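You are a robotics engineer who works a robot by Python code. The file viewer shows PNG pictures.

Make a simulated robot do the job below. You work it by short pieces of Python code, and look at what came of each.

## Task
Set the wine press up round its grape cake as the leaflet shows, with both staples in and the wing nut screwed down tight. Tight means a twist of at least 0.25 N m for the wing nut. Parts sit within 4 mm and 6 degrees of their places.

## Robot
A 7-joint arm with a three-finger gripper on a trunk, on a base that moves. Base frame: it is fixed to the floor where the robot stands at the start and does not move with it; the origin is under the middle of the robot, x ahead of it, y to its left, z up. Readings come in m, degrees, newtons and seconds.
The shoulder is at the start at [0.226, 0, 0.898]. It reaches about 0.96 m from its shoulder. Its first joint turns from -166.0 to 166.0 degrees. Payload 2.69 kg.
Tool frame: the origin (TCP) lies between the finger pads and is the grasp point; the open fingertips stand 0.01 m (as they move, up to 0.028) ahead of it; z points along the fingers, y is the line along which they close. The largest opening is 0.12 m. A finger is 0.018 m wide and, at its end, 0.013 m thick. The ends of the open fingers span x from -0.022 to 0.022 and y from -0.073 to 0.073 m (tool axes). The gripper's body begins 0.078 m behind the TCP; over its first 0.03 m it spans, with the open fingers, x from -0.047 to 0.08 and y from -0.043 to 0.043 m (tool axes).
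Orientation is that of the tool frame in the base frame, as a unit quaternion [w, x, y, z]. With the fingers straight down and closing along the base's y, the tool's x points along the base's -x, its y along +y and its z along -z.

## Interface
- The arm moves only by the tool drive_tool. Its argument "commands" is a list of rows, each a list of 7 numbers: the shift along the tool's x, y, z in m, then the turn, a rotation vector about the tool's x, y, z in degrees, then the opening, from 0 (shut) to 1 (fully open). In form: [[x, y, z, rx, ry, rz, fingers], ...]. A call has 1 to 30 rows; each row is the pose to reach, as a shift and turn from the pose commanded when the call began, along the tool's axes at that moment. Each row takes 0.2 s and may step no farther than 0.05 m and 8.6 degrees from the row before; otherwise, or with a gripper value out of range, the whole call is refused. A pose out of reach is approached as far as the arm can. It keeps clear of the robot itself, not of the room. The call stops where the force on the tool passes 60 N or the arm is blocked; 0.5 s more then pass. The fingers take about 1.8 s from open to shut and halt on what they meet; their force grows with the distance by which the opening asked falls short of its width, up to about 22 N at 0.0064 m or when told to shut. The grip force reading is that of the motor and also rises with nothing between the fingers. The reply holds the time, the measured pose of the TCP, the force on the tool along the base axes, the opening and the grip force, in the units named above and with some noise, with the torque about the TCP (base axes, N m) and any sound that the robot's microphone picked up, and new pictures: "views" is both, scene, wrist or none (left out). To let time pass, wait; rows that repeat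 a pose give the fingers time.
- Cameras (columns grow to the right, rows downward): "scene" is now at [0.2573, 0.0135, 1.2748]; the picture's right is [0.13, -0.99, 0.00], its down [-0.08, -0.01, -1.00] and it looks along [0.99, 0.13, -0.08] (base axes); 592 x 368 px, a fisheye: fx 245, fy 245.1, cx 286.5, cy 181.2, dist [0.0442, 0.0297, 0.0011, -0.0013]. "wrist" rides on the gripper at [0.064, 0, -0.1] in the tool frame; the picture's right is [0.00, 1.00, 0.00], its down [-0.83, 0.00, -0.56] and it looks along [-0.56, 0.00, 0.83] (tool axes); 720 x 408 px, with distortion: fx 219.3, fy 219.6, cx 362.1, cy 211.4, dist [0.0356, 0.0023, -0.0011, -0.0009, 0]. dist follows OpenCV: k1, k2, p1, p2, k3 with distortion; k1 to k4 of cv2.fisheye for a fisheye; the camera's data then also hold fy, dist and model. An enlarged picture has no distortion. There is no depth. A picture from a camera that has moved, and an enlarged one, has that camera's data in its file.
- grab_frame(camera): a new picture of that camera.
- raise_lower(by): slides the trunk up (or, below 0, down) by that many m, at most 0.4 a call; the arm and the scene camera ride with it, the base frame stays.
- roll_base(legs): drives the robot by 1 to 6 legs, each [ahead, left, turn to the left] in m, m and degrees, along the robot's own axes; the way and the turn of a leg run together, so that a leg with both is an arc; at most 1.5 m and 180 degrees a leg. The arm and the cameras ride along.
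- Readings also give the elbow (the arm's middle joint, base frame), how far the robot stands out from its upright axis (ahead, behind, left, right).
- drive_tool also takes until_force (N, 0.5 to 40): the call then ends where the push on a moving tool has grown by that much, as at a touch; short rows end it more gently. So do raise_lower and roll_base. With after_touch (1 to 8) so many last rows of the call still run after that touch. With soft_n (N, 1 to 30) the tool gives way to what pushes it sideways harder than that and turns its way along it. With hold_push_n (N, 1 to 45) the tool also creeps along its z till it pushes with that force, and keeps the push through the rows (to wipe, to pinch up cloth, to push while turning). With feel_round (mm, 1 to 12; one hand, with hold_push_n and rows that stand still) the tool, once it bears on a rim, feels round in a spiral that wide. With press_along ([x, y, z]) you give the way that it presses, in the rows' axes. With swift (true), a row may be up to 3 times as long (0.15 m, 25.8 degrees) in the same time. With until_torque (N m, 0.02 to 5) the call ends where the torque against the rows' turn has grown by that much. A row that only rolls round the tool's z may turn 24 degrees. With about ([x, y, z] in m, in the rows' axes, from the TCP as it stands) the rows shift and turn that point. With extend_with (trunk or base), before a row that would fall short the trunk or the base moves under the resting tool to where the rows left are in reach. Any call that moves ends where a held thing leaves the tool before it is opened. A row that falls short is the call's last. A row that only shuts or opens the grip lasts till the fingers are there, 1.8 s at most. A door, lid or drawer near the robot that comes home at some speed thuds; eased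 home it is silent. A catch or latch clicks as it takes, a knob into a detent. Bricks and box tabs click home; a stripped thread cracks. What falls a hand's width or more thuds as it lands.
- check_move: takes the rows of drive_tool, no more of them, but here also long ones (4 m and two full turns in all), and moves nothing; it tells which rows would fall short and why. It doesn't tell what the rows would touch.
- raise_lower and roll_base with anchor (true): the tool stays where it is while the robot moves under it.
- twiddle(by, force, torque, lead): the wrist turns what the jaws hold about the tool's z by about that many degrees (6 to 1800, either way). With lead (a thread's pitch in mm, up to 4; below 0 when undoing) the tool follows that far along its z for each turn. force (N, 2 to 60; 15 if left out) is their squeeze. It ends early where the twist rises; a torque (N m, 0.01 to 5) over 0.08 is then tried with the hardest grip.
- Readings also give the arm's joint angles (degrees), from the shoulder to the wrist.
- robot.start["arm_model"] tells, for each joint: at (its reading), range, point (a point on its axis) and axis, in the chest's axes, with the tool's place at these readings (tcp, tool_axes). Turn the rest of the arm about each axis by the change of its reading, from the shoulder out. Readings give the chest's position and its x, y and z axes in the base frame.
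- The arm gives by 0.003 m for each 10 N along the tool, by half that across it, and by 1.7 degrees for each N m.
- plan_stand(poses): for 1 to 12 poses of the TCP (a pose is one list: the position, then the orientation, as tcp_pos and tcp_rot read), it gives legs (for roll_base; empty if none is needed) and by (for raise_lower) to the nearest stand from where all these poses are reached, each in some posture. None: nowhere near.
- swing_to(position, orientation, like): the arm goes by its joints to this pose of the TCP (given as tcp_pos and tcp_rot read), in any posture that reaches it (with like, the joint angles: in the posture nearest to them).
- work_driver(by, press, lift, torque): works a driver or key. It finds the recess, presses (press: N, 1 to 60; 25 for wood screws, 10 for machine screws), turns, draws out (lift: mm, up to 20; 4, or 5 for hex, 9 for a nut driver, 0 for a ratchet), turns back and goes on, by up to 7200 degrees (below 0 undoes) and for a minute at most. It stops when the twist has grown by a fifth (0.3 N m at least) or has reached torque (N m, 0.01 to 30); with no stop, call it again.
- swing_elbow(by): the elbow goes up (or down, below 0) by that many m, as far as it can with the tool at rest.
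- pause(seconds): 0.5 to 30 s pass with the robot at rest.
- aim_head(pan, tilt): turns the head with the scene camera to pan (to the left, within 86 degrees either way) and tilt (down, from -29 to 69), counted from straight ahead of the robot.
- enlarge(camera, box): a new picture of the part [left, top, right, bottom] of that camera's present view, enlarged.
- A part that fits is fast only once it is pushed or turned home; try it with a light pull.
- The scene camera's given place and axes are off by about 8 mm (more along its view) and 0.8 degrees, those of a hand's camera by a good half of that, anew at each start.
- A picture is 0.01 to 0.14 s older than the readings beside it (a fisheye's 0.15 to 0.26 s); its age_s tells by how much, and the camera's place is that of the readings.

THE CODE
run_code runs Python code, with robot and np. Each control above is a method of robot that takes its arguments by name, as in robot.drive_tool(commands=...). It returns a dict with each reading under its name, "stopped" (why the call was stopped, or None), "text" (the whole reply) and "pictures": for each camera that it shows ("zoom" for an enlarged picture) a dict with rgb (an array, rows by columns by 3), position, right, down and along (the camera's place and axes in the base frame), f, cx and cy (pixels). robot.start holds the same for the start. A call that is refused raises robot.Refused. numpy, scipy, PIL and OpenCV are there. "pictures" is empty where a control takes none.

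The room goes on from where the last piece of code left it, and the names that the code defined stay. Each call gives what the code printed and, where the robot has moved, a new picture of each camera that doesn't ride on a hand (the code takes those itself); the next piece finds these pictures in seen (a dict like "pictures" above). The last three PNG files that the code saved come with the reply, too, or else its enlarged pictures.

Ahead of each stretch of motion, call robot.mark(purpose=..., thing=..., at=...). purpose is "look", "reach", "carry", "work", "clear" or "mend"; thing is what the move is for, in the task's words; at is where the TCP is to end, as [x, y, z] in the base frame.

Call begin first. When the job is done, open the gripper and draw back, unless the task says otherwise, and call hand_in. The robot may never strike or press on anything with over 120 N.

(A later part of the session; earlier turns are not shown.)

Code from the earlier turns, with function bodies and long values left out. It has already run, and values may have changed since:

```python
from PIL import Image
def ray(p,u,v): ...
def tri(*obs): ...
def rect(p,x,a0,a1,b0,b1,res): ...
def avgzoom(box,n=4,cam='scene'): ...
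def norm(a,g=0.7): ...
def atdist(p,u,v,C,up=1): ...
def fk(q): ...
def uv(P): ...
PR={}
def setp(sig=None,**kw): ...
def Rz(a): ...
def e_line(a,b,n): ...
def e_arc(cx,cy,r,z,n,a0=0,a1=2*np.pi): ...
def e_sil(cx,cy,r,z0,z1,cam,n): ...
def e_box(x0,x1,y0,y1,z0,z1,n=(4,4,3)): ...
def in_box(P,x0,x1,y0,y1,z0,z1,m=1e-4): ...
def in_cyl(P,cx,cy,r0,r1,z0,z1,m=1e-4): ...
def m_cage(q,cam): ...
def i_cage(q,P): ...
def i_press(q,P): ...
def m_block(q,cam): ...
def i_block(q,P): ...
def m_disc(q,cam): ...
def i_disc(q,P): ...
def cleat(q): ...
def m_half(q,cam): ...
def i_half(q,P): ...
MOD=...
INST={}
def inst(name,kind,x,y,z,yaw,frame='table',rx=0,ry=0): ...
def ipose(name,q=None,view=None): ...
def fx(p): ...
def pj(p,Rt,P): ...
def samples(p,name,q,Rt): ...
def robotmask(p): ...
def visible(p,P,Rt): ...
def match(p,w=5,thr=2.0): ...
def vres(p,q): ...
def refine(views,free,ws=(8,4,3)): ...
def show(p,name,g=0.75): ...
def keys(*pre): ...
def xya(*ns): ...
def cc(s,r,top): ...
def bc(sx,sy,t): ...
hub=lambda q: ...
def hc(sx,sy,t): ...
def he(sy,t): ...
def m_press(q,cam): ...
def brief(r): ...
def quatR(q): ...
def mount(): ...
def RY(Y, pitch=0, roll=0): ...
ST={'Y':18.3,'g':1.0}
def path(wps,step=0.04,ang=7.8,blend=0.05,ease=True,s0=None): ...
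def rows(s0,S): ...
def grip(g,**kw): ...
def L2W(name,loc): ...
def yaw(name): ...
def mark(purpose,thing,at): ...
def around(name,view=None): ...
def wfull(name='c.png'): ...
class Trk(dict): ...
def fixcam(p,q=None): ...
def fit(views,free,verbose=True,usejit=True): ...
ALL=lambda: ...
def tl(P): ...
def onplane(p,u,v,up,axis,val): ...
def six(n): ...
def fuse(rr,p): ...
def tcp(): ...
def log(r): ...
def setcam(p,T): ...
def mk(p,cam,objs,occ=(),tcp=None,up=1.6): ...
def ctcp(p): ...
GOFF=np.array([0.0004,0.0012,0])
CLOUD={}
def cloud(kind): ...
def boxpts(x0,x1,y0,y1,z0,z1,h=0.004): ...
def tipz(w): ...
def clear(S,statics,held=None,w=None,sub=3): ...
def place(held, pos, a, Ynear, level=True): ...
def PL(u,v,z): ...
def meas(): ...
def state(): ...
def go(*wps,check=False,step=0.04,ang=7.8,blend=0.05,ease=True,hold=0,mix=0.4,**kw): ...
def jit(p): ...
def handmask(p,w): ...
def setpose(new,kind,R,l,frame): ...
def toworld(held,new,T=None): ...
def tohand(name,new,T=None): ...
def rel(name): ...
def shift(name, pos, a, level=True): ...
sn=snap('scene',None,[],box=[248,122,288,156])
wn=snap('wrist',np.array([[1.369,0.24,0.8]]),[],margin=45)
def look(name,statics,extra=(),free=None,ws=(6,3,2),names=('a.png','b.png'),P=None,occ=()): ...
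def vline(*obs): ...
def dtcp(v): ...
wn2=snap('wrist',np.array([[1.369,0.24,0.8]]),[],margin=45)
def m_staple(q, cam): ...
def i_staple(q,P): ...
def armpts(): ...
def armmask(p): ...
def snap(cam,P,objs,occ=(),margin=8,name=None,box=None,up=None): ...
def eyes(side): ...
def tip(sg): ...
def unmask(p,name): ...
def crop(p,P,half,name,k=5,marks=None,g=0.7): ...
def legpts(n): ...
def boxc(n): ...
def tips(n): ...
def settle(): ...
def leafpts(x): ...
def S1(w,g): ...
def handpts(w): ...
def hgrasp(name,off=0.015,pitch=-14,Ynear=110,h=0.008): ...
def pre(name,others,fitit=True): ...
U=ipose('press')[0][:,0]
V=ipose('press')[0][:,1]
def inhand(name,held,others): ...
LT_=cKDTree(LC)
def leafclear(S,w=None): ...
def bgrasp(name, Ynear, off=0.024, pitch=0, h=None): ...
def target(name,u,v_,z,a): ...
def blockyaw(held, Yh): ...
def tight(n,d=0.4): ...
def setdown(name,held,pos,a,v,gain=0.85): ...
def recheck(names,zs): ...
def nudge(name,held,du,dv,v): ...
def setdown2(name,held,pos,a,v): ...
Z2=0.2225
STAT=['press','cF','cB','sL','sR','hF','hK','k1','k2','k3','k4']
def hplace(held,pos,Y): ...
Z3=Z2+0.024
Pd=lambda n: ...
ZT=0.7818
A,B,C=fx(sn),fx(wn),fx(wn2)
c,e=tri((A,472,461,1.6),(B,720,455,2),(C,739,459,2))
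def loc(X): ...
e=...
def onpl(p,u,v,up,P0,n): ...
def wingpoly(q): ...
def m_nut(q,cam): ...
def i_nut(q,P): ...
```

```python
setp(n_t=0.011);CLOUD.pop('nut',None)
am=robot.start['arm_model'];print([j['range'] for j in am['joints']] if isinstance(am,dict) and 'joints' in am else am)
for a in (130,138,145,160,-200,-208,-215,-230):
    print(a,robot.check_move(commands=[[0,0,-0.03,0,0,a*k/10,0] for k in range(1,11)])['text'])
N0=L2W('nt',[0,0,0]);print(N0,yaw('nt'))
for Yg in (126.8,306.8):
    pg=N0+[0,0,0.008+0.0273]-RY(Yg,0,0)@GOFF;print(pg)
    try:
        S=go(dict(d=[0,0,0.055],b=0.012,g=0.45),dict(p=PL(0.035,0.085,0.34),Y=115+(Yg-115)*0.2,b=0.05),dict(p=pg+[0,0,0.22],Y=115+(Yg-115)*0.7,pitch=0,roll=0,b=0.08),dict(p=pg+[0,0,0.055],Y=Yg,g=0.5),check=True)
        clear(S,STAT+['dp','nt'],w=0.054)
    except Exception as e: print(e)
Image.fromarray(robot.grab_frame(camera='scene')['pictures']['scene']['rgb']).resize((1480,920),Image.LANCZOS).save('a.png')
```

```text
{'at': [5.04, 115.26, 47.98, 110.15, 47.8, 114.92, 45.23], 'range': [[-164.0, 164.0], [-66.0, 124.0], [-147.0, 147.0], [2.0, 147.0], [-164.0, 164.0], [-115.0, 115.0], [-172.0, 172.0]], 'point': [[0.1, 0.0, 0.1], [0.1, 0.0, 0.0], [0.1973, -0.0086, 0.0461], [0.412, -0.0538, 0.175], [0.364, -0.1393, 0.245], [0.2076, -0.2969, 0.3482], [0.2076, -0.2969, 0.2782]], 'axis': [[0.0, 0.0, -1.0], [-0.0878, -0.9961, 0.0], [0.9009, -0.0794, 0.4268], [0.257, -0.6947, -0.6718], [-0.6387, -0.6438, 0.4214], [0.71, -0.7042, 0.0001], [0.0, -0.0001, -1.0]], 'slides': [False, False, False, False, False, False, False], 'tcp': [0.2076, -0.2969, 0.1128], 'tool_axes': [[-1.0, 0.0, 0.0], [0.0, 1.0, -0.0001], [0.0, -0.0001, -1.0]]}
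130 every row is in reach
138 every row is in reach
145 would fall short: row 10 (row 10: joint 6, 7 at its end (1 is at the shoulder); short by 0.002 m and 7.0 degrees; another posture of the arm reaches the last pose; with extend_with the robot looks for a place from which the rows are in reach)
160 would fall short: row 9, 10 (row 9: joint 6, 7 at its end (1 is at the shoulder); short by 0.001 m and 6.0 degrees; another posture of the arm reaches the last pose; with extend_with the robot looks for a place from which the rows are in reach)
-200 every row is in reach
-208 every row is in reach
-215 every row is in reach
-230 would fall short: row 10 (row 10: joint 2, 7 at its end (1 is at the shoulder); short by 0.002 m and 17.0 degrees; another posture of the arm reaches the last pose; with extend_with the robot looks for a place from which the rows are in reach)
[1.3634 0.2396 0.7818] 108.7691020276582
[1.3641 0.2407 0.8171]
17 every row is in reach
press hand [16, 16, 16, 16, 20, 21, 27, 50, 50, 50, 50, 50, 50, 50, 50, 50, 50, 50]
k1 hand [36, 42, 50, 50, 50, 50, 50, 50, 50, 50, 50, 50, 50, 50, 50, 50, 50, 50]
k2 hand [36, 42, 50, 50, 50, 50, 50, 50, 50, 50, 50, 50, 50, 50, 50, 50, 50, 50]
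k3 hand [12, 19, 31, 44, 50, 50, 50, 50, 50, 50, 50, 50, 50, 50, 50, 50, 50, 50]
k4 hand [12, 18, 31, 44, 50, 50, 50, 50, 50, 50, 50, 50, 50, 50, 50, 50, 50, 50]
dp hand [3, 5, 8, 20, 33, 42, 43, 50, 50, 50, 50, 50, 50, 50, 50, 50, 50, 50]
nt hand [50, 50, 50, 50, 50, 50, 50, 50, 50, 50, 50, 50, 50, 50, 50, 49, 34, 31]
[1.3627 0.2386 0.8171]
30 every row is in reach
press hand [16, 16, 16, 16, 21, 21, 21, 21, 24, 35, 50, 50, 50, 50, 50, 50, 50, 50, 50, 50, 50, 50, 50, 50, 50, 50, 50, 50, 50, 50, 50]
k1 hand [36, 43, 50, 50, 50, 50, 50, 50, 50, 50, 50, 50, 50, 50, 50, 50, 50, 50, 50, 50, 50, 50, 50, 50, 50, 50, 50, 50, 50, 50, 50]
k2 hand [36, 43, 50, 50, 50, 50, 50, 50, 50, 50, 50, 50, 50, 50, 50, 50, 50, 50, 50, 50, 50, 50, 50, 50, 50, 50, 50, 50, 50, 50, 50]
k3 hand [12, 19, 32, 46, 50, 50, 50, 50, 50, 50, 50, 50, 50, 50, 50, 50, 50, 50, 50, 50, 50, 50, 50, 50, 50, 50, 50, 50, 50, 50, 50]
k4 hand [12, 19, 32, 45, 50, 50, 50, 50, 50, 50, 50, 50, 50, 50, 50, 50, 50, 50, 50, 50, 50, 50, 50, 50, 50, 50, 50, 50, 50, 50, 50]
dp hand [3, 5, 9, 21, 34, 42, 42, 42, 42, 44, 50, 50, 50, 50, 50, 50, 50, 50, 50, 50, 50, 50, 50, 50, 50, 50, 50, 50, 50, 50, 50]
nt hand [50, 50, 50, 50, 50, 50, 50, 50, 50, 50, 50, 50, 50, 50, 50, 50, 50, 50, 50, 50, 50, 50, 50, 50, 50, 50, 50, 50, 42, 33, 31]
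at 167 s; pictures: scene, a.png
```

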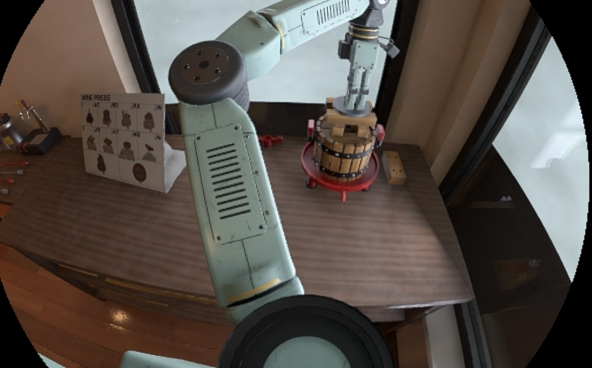

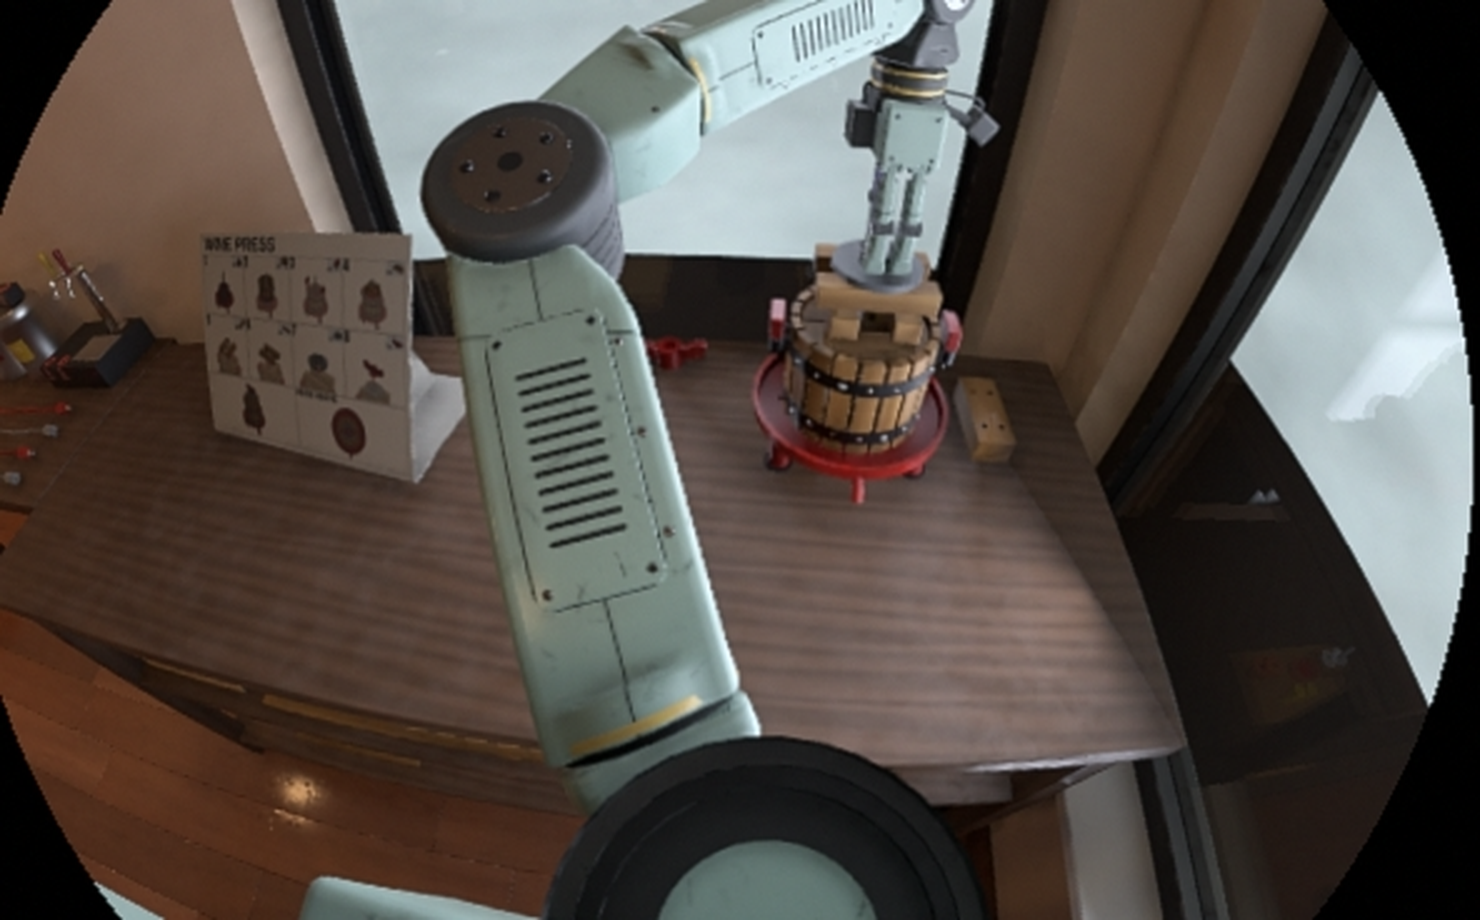

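```python
Yg=124.0;pg=N0+[0,0,0.008+0.0273]-RY(Yg,0,0)@GOFF
WP=[dict(d=[0,0,0.055],b=0.012,g=0.45),dict(p=PL(0.035,0.085,0.34),Y=117,b=0.05),dict(p=pg+[0,0,0.20],Y=122,pitch=0,roll=0,b=0.08),dict(p=pg+[0,0,0.05],Y=Yg,g=0.48)]
S=go(*WP,check=True);leafclear(S);print(tipz(0.036),tipz(0.058),tipz(0.12))
for k in ('LEAF','LP','LF'):
    if k in globals(): X=globals()[k];print(k,np.min(X,0),np.max(X,0))
print(ST['r']['elbow'])
```

```text
17 every row is in reach
0.027789568027361614 0.02652380452684746 0.008612240337295664
LF 0.17676485297740202 0.9563819628532637
[1.0052, 0.1143, 1.1984]
at 167 s; pictures: scene
```

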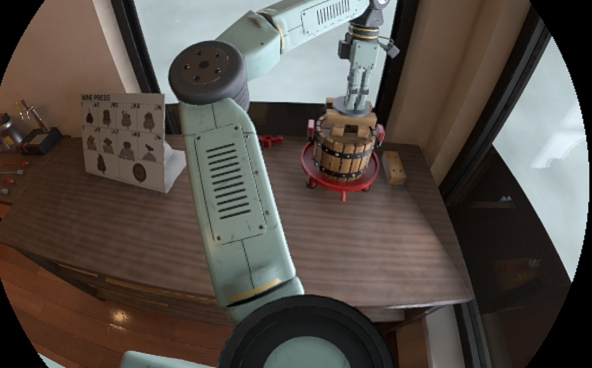

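```python
print(leafclear(np.vstack([S,np.r_[pg,Yg,0,0,0.48]])));X=LT_.data;print(X.min(0),X.max(0))
sh=np.array([0.7716,-0.1146,1.033]);wr=pg+[0,0,0.235]
for t in np.linspace(0,1,6): print(round(t,1),LT_.query(sh+(wr-sh)*t)[0])
print(np.linalg.norm(wr-sh),armpts())
print(robot.check_move(commands=rows(state(),np.vstack([S[1:],np.r_[pg,Yg,0,0,0.48]])))['text'])
```

```text
[[468, 490, 500], [470, 492, 503], [473, 497, 509], [476, 501, 515], [480, 506, 522], [468, 496, 513], [435, 463, 483], [402, 430, 452], [369, 397, 419], [338, 365, 387], [308, 334, 355], [279, 304, 324], [254, 277, 294], [239, 256, 267], [235, 245, 247], [235, 241, 233], [236, 241, 226], [237, 241, 224], [245, 241, 218]]
[0.9569 0.4306 0.7863] [1.2251 0.876  1.0462]
0.0 0.6507774772714381
0.2 0.5439568406695853
0.4 0.4441677106207386
0.6 0.3573500480820895
0.8 0.2951542185852553
1.0 0.2837020614056484
0.6911468638520983 [[ 0.7707 -0.115   1.1343]
 [ 0.7707 -0.115   1.0343]
 [ 0.8323 -0.04    1.0816]
 [ 1.0014  0.1112  1.197 ]
 [ 1.1115  0.0869  1.2393]
 [ 1.3186 -0.0286  1.3005]
 [ 1.3187 -0.0287  1.2305]]
every row is in reach
at 167 s; pictures: scene
```

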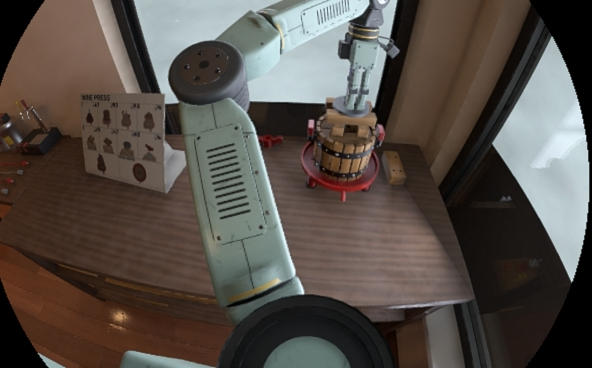

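```python
mark('clear','iron plate',state()[:3]);grip(0.45)
if 'dp' not in STAT: STAT.append('dp')
mark('reach','wing nut',pg)
go(*WP,hold=1)
v=pre('nt',[])
```

```text
t=168.2 pos=[1.3194, -0.0283, 1.0649] F=[-0.6, 0.7, 0.0] T=[0.03, 0.01, 0.01] w=0.0545 gf=0.0 q=[-32.3, 116.0, 81.1, 74.6, 66.5, 104.3, 35.9] elbow=[1.0052, 0.1143, 1.1984] stopped=None
   ['mean force: [0.18, 0.17, -0.85]', "joints allow a turn about the tool's z of: [140.0, -210.0]"]
t=171.5 pos=[1.363, 0.2415, 0.8635] F=[-0.6, 0.6, 0.1] T=[-0.03, -0.02, -0.04] w=0.0572 gf=0.0 q=[-34.8, 97.2, 93.4, 44.0, 82.6, 92.8, 64.9] elbow=[1.0128, 0.1487, 1.0757] stopped=None
   ["joints allow a turn about the tool's z of: [100.0, -240.0]"]
   at [  1.3631   0.2415   0.8641 124.2838  -0.0918  -0.0514] err [-1.1  0.9 -3.   0.3 -0.1 -0.1]
n 114 rms 0.253 | 
true-fused tcp [0.917  0.1022 0.553 ] [ 0.0015 -0.0138 -0.041 ]
at 172 s; pictures: scene, a.png
```

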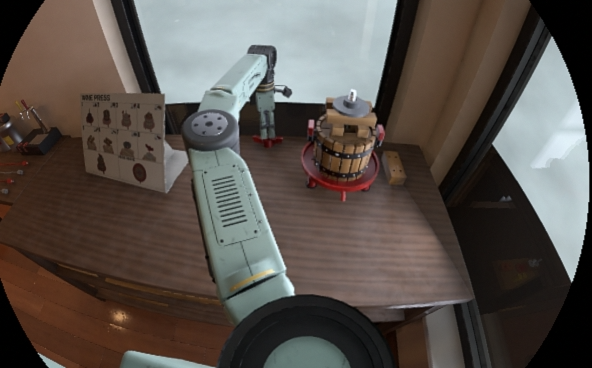

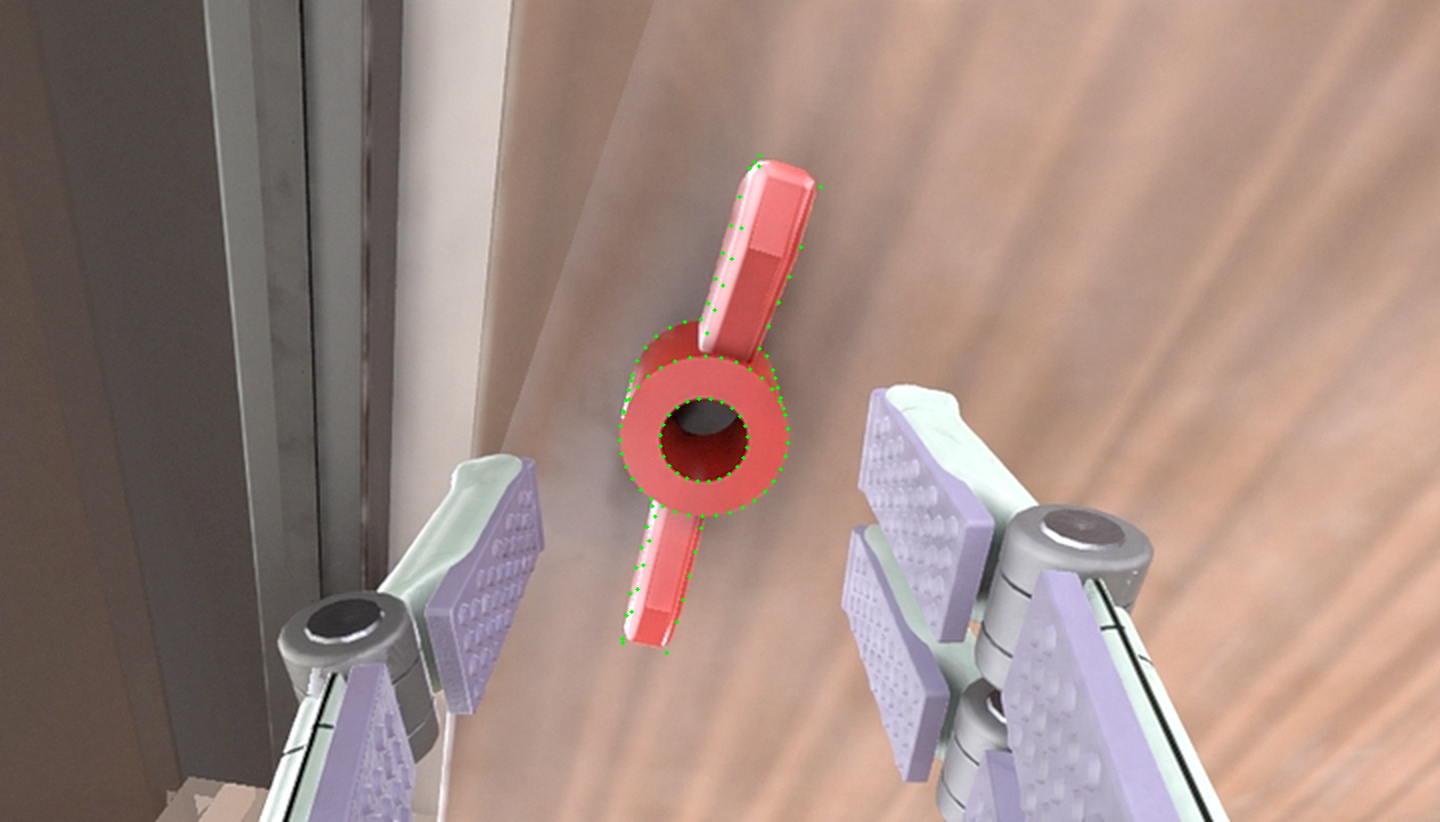

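```python
vh=v
s=recheck(['dp','k3','k4'],[Z3,Z2,Z2])
Ps=np.array([PL(a,b,c) for a in(-.012,.012) for b in(-.012,.012) for c in (.268,.295)])
sp=snap('scene',Ps,[],margin=10);print(sp['f'],sp['rgb'].shape)
crop(sp,PL(0,0,0.281),110,'a.png',k=5,g=1.6,marks=[PL(0,s_*0.011,z_) for s_ in(-1,1) for z_ in np.arange(0.270,0.2925,0.004)])
```

```text
n 707 rms 0.311 | dp.x=1318.4±0.3, dp.y=-28.8±0.2, dp.a=0.72°±2.50, k3.x=1347.3±0.6, k3.y=-18.2±0.3, k3.a=109.16°±0.63, k4.x=1290.7±0.4, k4.y=-37.0±0.2, k4.a=108.90°±0.55
dp in press axes: uvz(mm) [ -2.   -1.  246.5] yaw -18.48 lean to u,v [0. 0.]
k3 in press axes: uvz(mm) [ 28.8  -0.4 222.5] yaw 89.96 lean to u,v [0. 0.]
k4 in press axes: uvz(mm) [-30.8   0.5 222.5] yaw 89.7 lean to u,v [0. 0.]
2208.4 (592, 592, 3)
a.png origin 180 199 k 5
at 172 s; pictures: b.png, a.png
```

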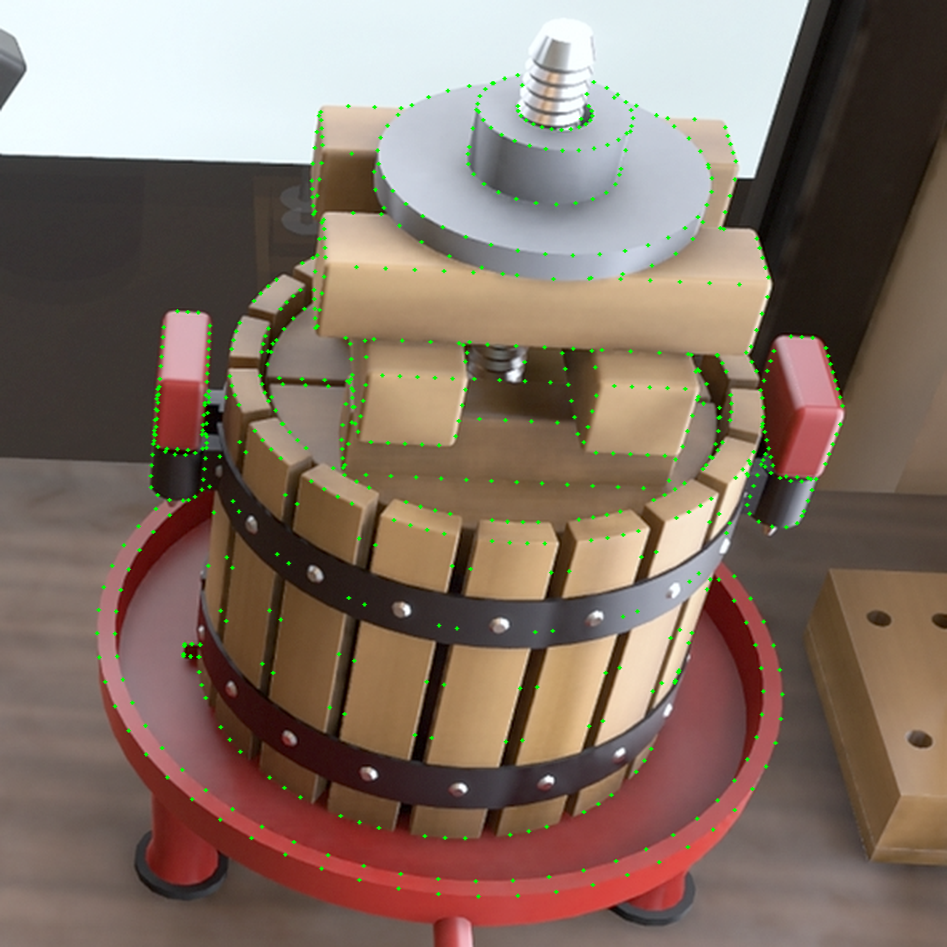

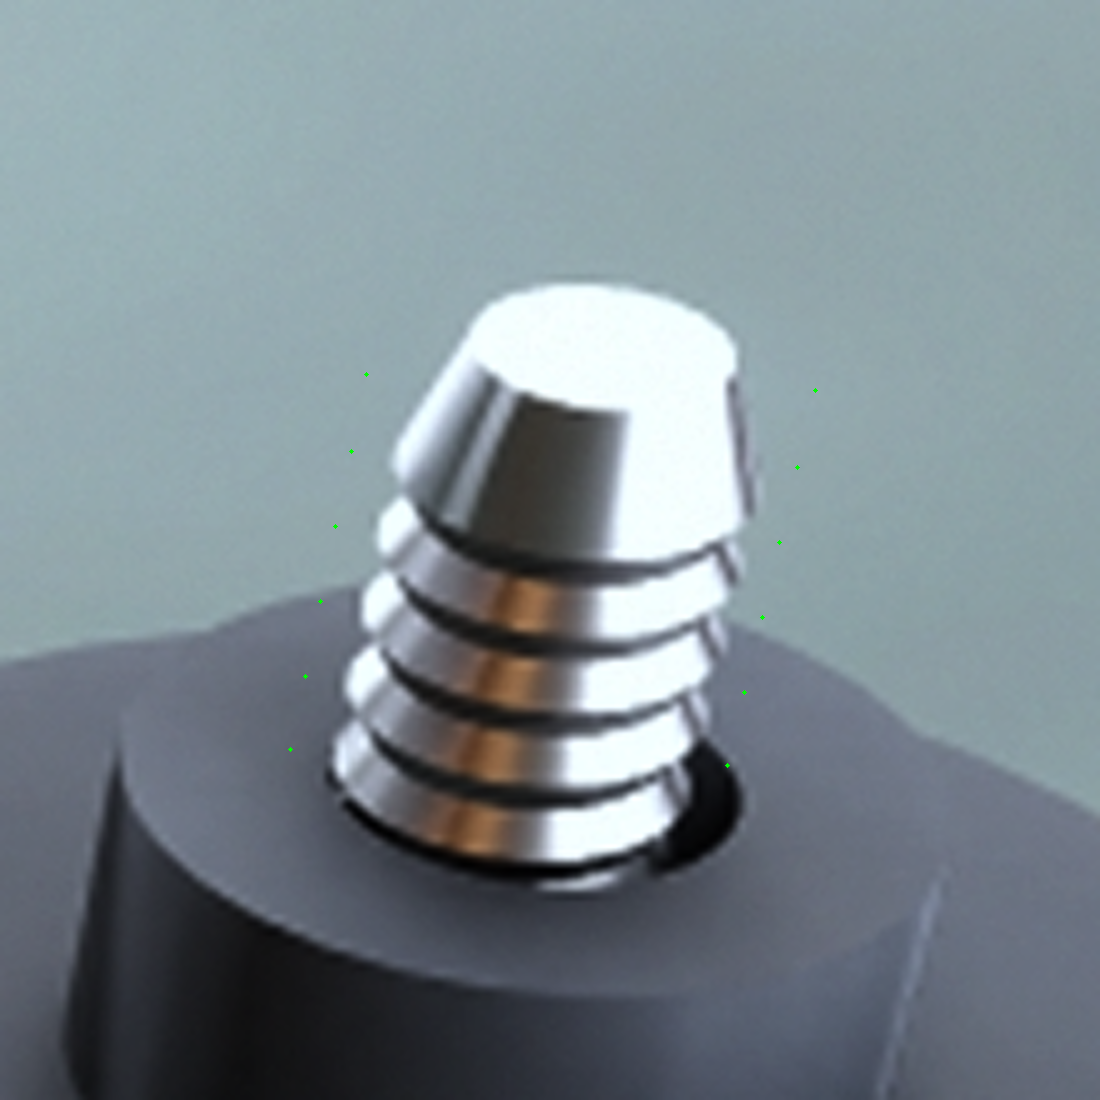

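```python
go(dict(p=pg-dtcp(vh)+[0,0,0.001],Y=Yg,pitch=0,roll=0,g=0.42),step=0.016)
grip(0)
v=inhand('nt','ntH',[])
```

```text
t=173.0 pos=[1.3624, 0.2418, 0.8189] F=[0.1, 0.6, -0.6] T=[0.02, 0.04, -0.02] w=0.0496 gf=0.0 q=[-35.7, 93.8, 94.8, 46.2, 84.0, 89.3, 64.3] elbow=[1.0086, 0.1523, 1.055] stopped=None
   ["joints allow a turn about the tool's z of: [100.0, -240.0]"]
   at [  1.362    0.2408   0.8186 123.6922  -0.1082   0.0089] err [-1.3  0.3  1.  -0.3 -0.1  0. ]
t=174.2 pos=[1.3625, 0.2419, 0.819] F=[1.0, 0.6, 0.9] T=[0.04, -0.05, -0.02] w=0.0353 gf=22.3 q=[-35.9, 93.7, 94.6, 46.2, 83.8, 89.1, 64.0] elbow=[1.0084, 0.1539, 1.0509] stopped=None
   ['mean force: [0.64, 0.33, 0.04]', "joints allow a turn about the tool's z of: [100.0, -240.0]"]
n 81 rms 0.318 | 
[1.3023 0.1314 0.5395]
tip centre in part axes [ 0.5838  0.5783 10.1625]
at 174 s; pictures: scene, a.png
```

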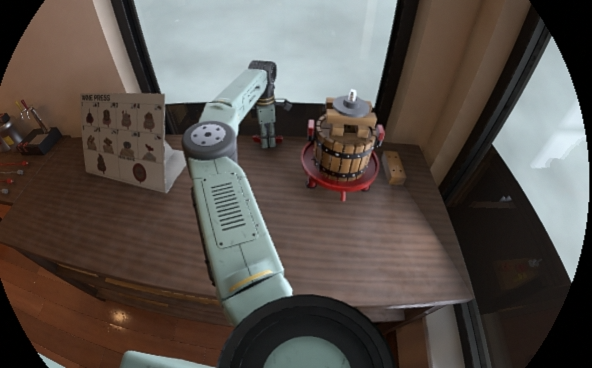

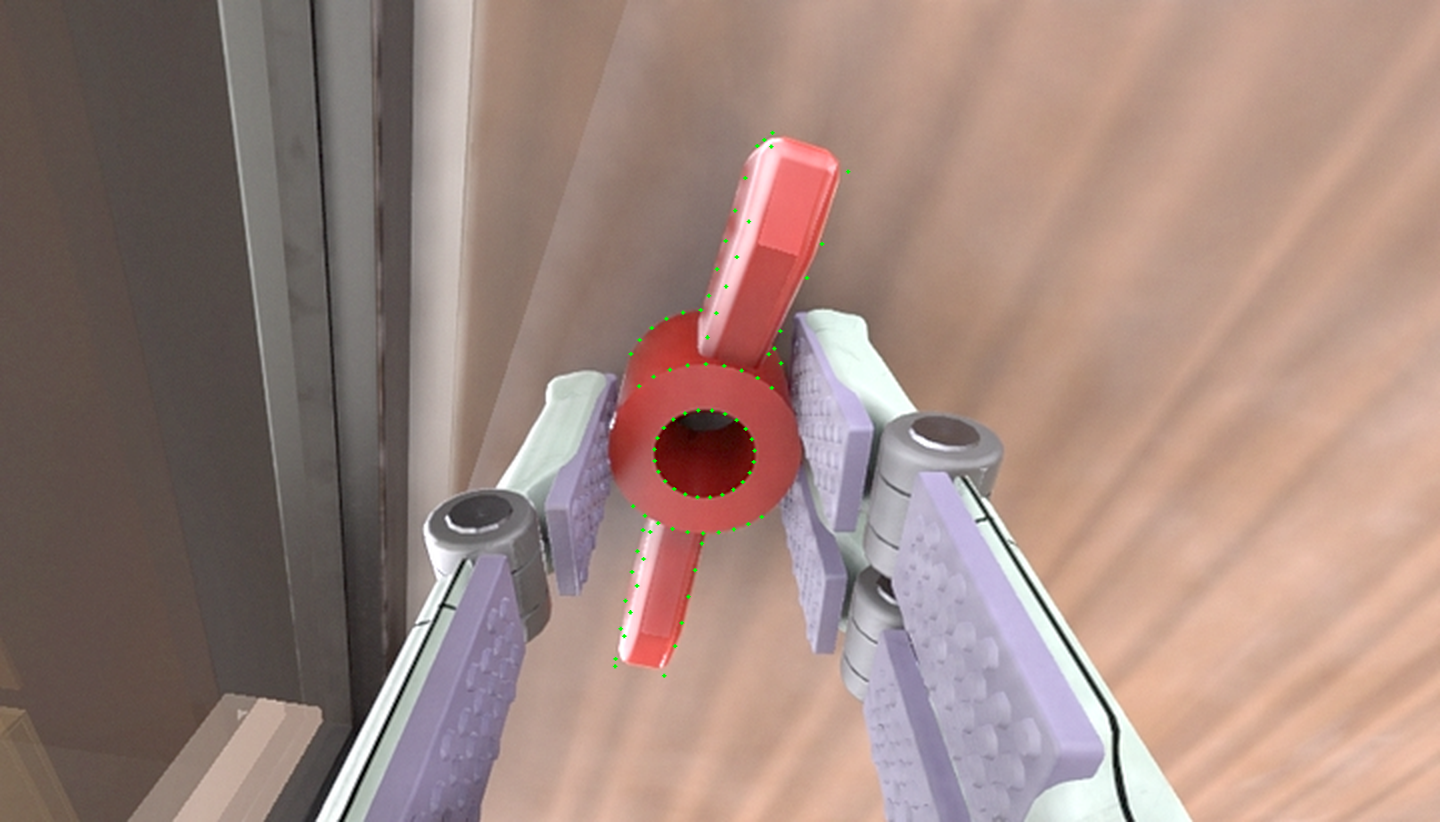

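```python
print({k:round(PR['ntH.'+k],4) for k in ('x','y','z','a','rx','ry')})
Y0=312.
H=hplace('ntH',PL(0,0,0.305),Y0);print(H)
p0=state()[:3]
WP=[dict(d=[0,0,0.07],Y=Yg+10,b=0.04),dict(p=PL(0.075,0.17,0.30),Y=Yg+95,b=0.08),dict(p=PL(0.02,0.06,0.362),Y=Yg+155,b=0.04),H]
S=go(*WP,check=True,ang=8.2);clear(S,STAT,'ntH',w=0.0353)
```

```text
{'x': -0.0011, 'y': 0.0008, 'z': -0.0374, 'a': -0.2676, 'rx': 0.0005, 'ry': -0.0063}
{'p': array([ 1.3202, -0.0287,  1.1242]), 'Y': np.float64(311.9995403720034), 'pitch': np.float64(0.3631465716790942), 'roll': np.float64(-0.02849212796345591)}
25 every row is in reach
press hand [50, 50, 50, 50, 50, 50, 50, 50, 50, 50, 50, 50, 50, 50, 50, 50, 50, 50, 50, 50, 48, 37, 29, 26, 25, 25]
press held [50, 50, 50, 50, 50, 50, 50, 50, 50, 50, 50, 50, 50, 50, 50, 50, 50, 50, 49, 43, 38, 27, 20, 17, 15, 14]
dp hand [50, 50, 50, 50, 50, 50, 50, 50, 50, 50, 50, 50, 50, 50, 50, 50, 50, 50, 50, 50, 50, 50, 50, 47, 45, 45]
dp held [50, 50, 50, 50, 50, 50, 50, 50, 50, 50, 50, 50, 50, 50, 50, 50, 50, 50, 50, 50, 50, 46, 42, 38, 36, 36]
at 174 s; pictures: scene
```

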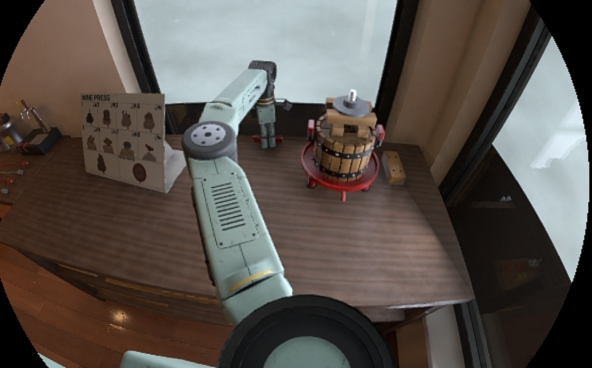

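```python
mark('carry','wing nut',hplace('ntH',PL(0,0,0.284),Y0)['p'])
go(*WP,ang=8.2,hold=2)
toworld('ntH','nt');tight('nt',1.0)
v,s=look('nt',STAT,P=np.vstack([around('nt'),around('dp'),around('k3'),around('k4')]))
tohand('nt','tmpH',ctcp(v));print({k:round(PR['tmpH.'+k],4) for k in ('x','y','z','a','rx','ry')})
```

```text
t=179.9 pos=[1.3221, -0.0288, 1.1246] F=[-1.1, 0.0, -2.9] T=[0.02, 0.01, -0.04] w=0.0353 gf=22.1 q=[-28.7, 123.8, 85.6, 64.7, 60.1, 107.3, -155.5] elbow=[1.001, 0.0771, 1.2372] stopped=None
   ['mean force: [0.2, 0.23, -2.92]', "joints allow a turn about the tool's z of: [330.0, -10.0]"]
   at [  1.3221  -0.0286   1.1241 311.9013   0.138   -0.0998] err [ 1.9  0.2 -0.1 -0.1 -0.2 -0.1]
n 1112 rms 0.319 | nt.x=1320.5±0.3, nt.y=-28.0±0.3, nt.z=306.6±0.3, nt.a=-62.85°±0.25, nt.rx=-0.34°±0.42, nt.ry=0.19°±0.50
nt in press axes: uvz(mm) [  0.3  -0.9 306.6] yaw -82.05 lean to u,v [0.29 0.26]
true-fused tcp [-0.8383 -1.1398  0.5591]
{'x': -0.0017, 'y': 0.0006, 'z': -0.0362, 'a': -0.2569, 'rx': -0.0064, 'ry': -0.0042}
at 180 s; pictures: scene, a.png, b.png
```

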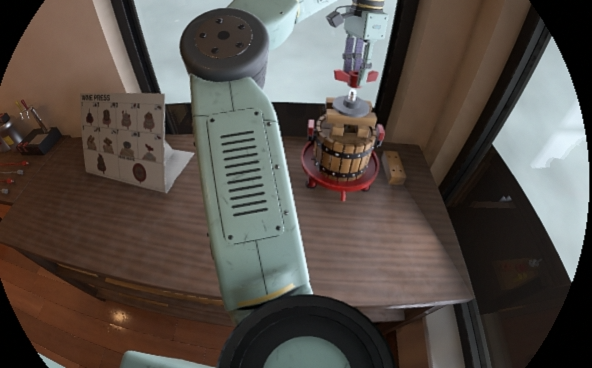

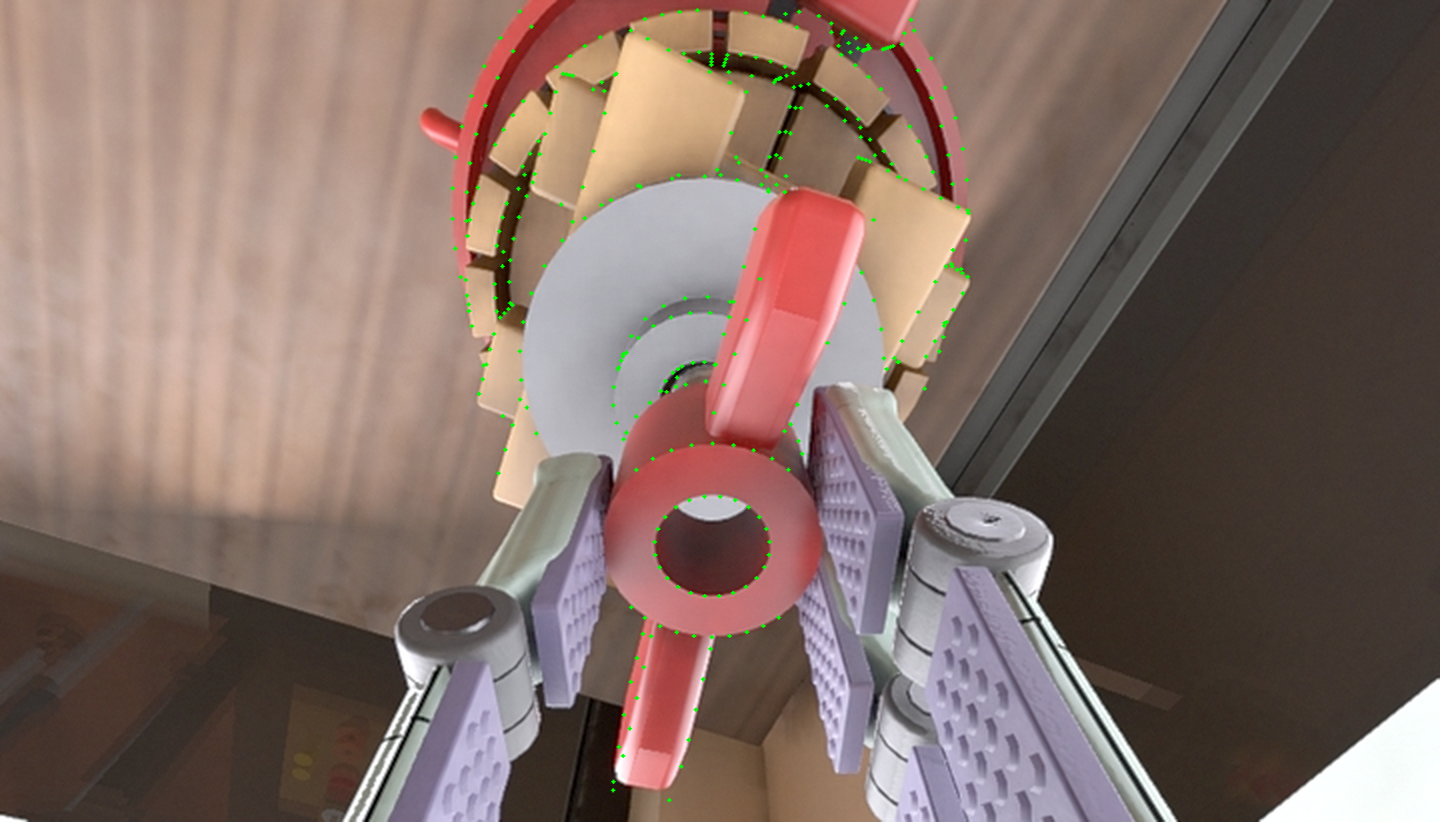

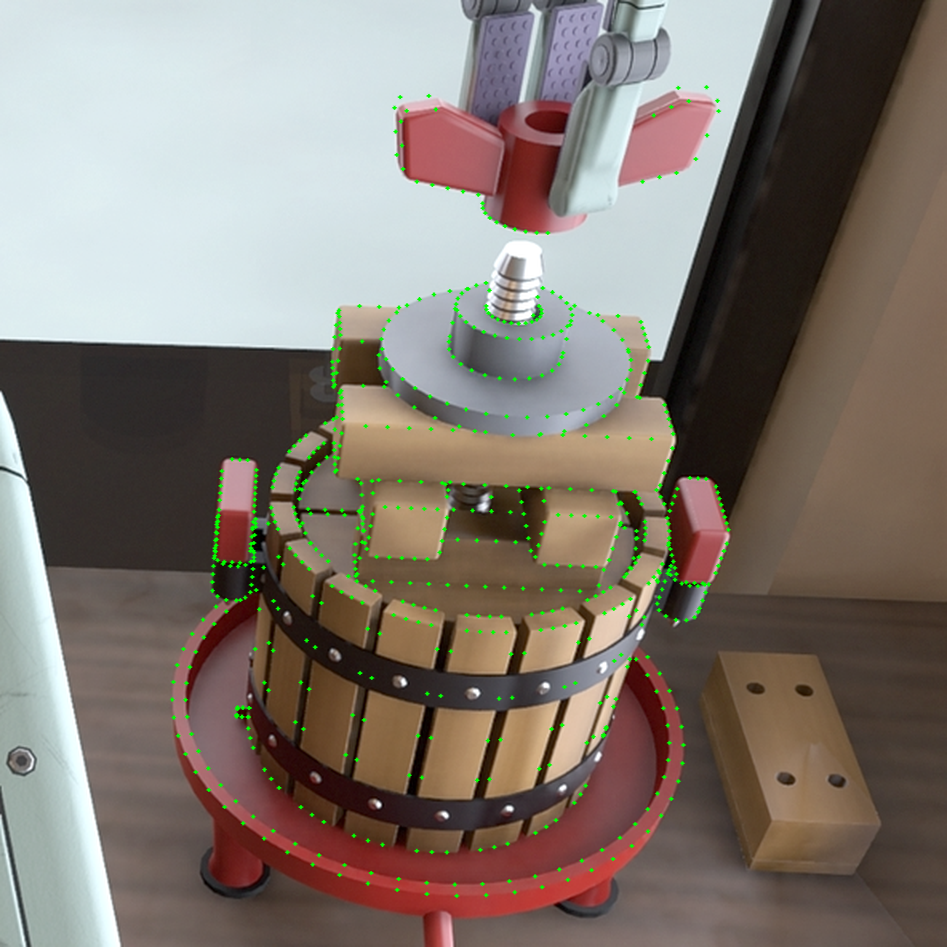

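```python
m=meas();print(m,state())
r=go(dict(p=m[:3]+0.0007*V-0.0002*U+[0,0,-0.030]),step=0.004,ease=False,until_force=3)
toworld('ntH','nt');tight('nt',1.0)
v,s=look('nt',STAT,P=np.vstack([around('nt'),around('dp'),around('k3'),around('k4')]))
```

```text
[  1.3221  -0.0286   1.1241 311.9013   0.138   -0.0998   0.    ] [  1.321   -0.0287   1.1242 311.9603   0.2731  -0.057    0.    ]
t=181.8 pos=[1.3191, -0.0279, 1.1041] F=[-6.6, 1.4, -5.8] T=[0.07, 0.04, 0.02] w=0.0353 gf=21.8 q=[-30.0, 122.7, 86.0, 68.0, 60.3, 105.5, -156.6] elbow=[0.9973, 0.0863, 1.2319] stopped=stopped in row 7: the force on the tool changed by as much as was asked; the commanded pose now lies on the row's line, as far along as the tool got
   ["joints allow a turn about the tool's z of: [330.0, -10.0]", "stopped in row 7: the force on the tool changed by as much as was asked; the commanded pose now lies on the row's line, as far along as the tool got"]
   at [  1.3197  -0.0279   1.1046 311.8197   0.5797  -0.2515] err [-2.   0.1 10.5 -0.1  0.3 -0.2]
n 1100 rms 0.33 | nt.x=1318.7±0.3, nt.y=-27.4±0.3, nt.z=286.0±0.3, nt.a=-63.15°±0.24, nt.rx=-0.09°±0.40, nt.ry=0.37°±0.50
nt in press axes: uvz(mm) [ -1.2   0.3 286. ] yaw -82.35 lean to u,v [ 0.37 -0.04]
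true-fused tcp [-0.1235 -1.2336  0.1022]
at 182 s; pictures: scene, a.png, b.png
```

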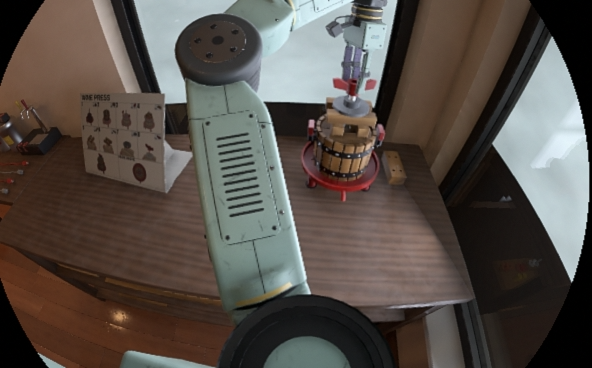

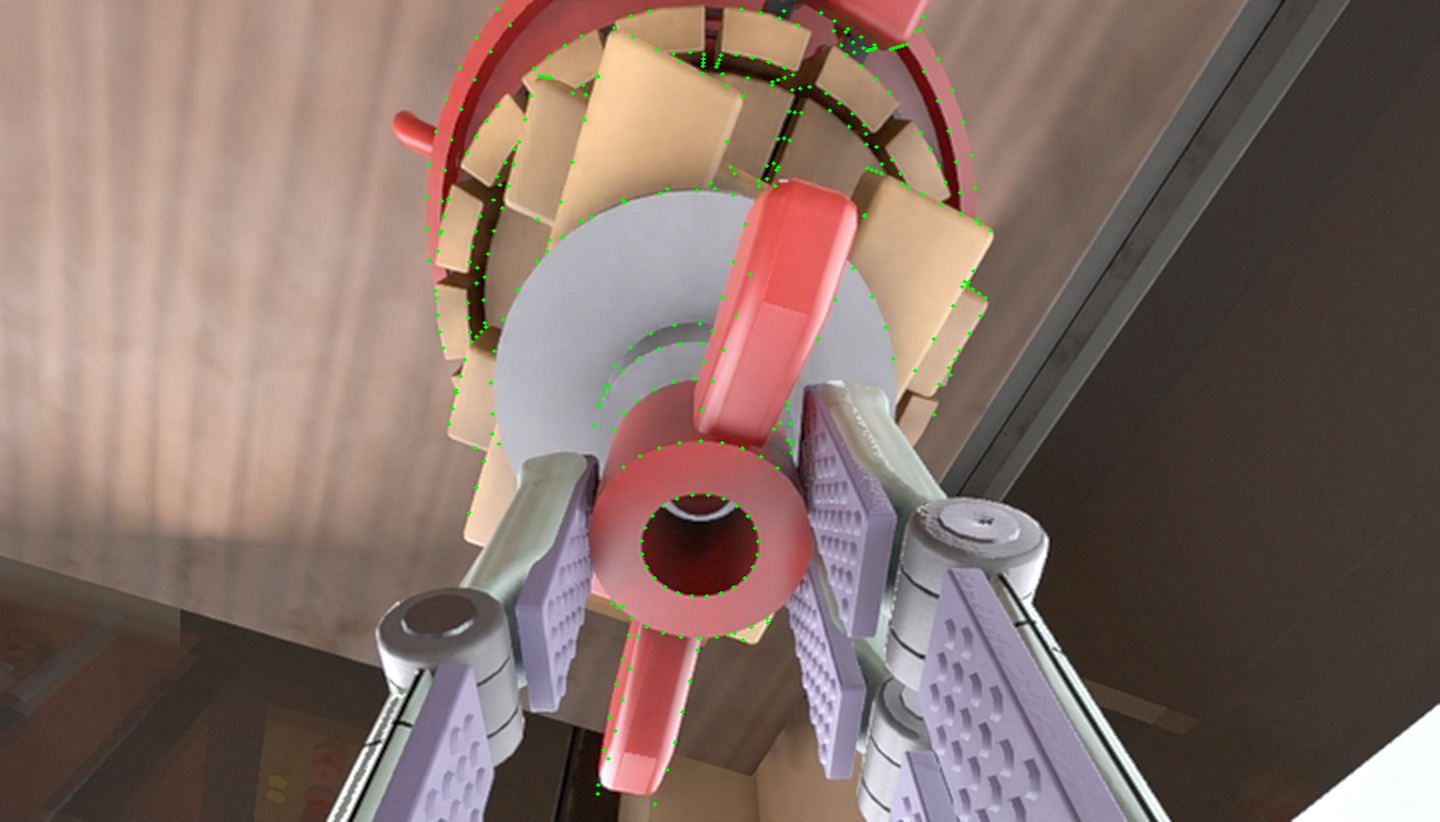

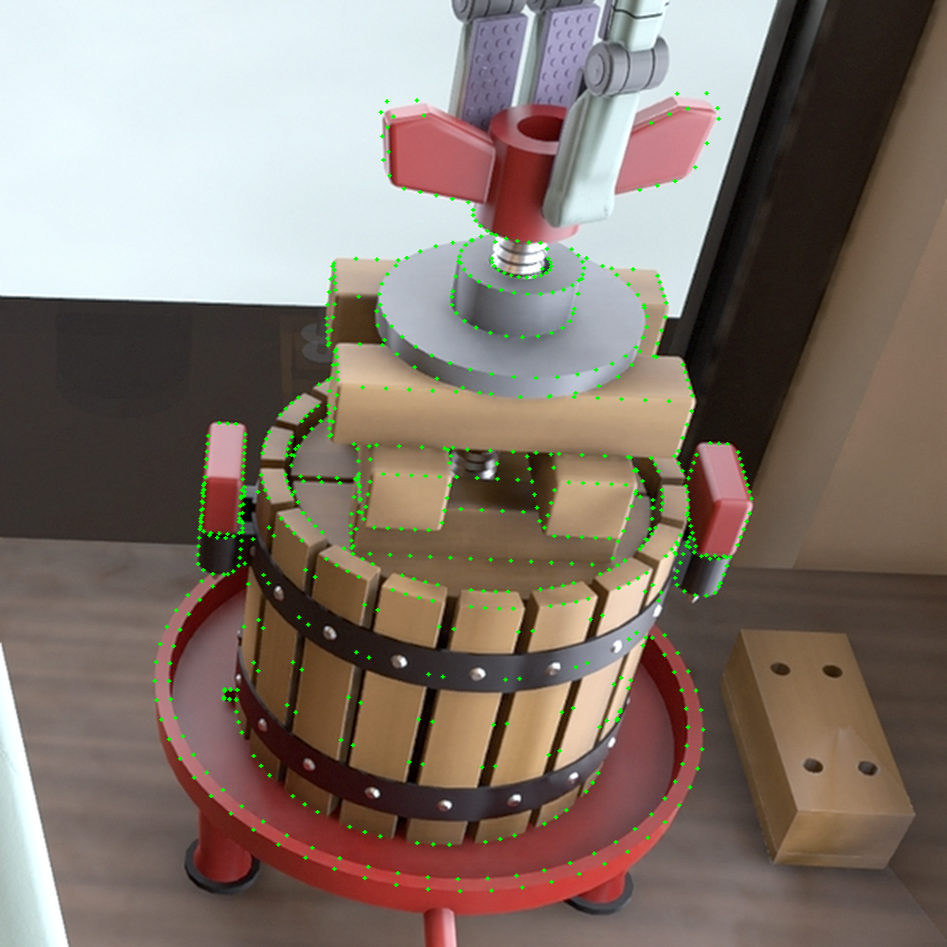

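```python
def run(rw,dY,g,**kw):
    c=robot.check_move(commands=rw)['text']
    if 'every row is in reach' not in c: raise Exception(c)
    r=robot.drive_tool(commands=rw,**kw);ST['r']=r;ST['cmd']=None;ST['g']=g
    q7=r['joint angles'][6];ST['Y']=312-(q7+156.6);log(r);brief(r);s=meas();ST['Y']=s[3];print('   at',s[:6]);return r
def prof(deg,step):
    n=max(1,int(np.ceil(abs(deg)/step-1.45)));v=np.r_[0.5,np.ones(n),0.65,0.3];return np.cumsum(v)/v.sum()
def stroke(deg,d=(0,0,0),lead=0.004,step=8,hold=0,**kw):
    R=tcp()[0];f=prof(deg,step);rw=[[round(float(x),5) for x in np.r_[R.T@np.array(d)*min(1,(i+1)/3)+[0,0,lead*deg*t/360],0,0,deg*t,0]] for i,t in enumerate(f)]
    return run(rw+rw[-1:]*hold,-deg,0,**kw)
def nutlook(names=('a.png','b.png'),held=True):
    if held: toworld('ntH','nt')
    tight('nt',1.0);return look('nt',STAT,P=np.vstack([around('nt'),around('dp'),around('k3'),around('k4')]),names=names)
tohand('nt','ntH',ctcp(v));print({k:round(PR['ntH.'+k],4) for k in ('x','y','z','a','rx','ry')})
mark('work','wing nut',meas()[:3]+[0,0,-0.016])
r=stroke(60,d=(-0.0009,0.0002,-0.0012),until_torque=0.2,about=[0.0007,0,0.02],hold=2)
v,s=nutlook()
```

```text
{'x': -0.0016, 'y': 0.0006, 'z': -0.0369, 'a': -0.262, 'rx': -0.0042, 'ry': -0.0072}
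t=184.3 pos=[1.3189, -0.0277, 1.1044] F=[-5.4, 3.6, -3.7] T=[0.07, -0.05, 0.03] w=0.0353 gf=22.2 q=[-29.7, 118.2, 79.4, 68.5, 66.3, 109.4, -99.0] elbow=[1.0069, 0.0955, 1.211] stopped=None
   ['mean force: [-2.62, 1.93, -1.27]', "joints allow a turn about the tool's z of: [270.0, -70.0]"]
   at [  1.3186  -0.0278   1.1048 251.8921   0.0118  -0.5223]
n 1108 rms 0.342 | nt.x=1319.1±0.3, nt.y=-27.4±0.3, nt.z=285.8±0.3, nt.a=-123.02°±0.26, nt.rx=0.07°±0.45, nt.ry=0.22°±0.53
nt in press axes: uvz(mm) [ -0.9   0.1 285.8] yaw -142.22 lean to u,v [ 0.18 -0.14]
true-fused tcp [-0.2408 -0.6164  0.7436]
at 184 s; pictures: scene, a.png, b.png
```

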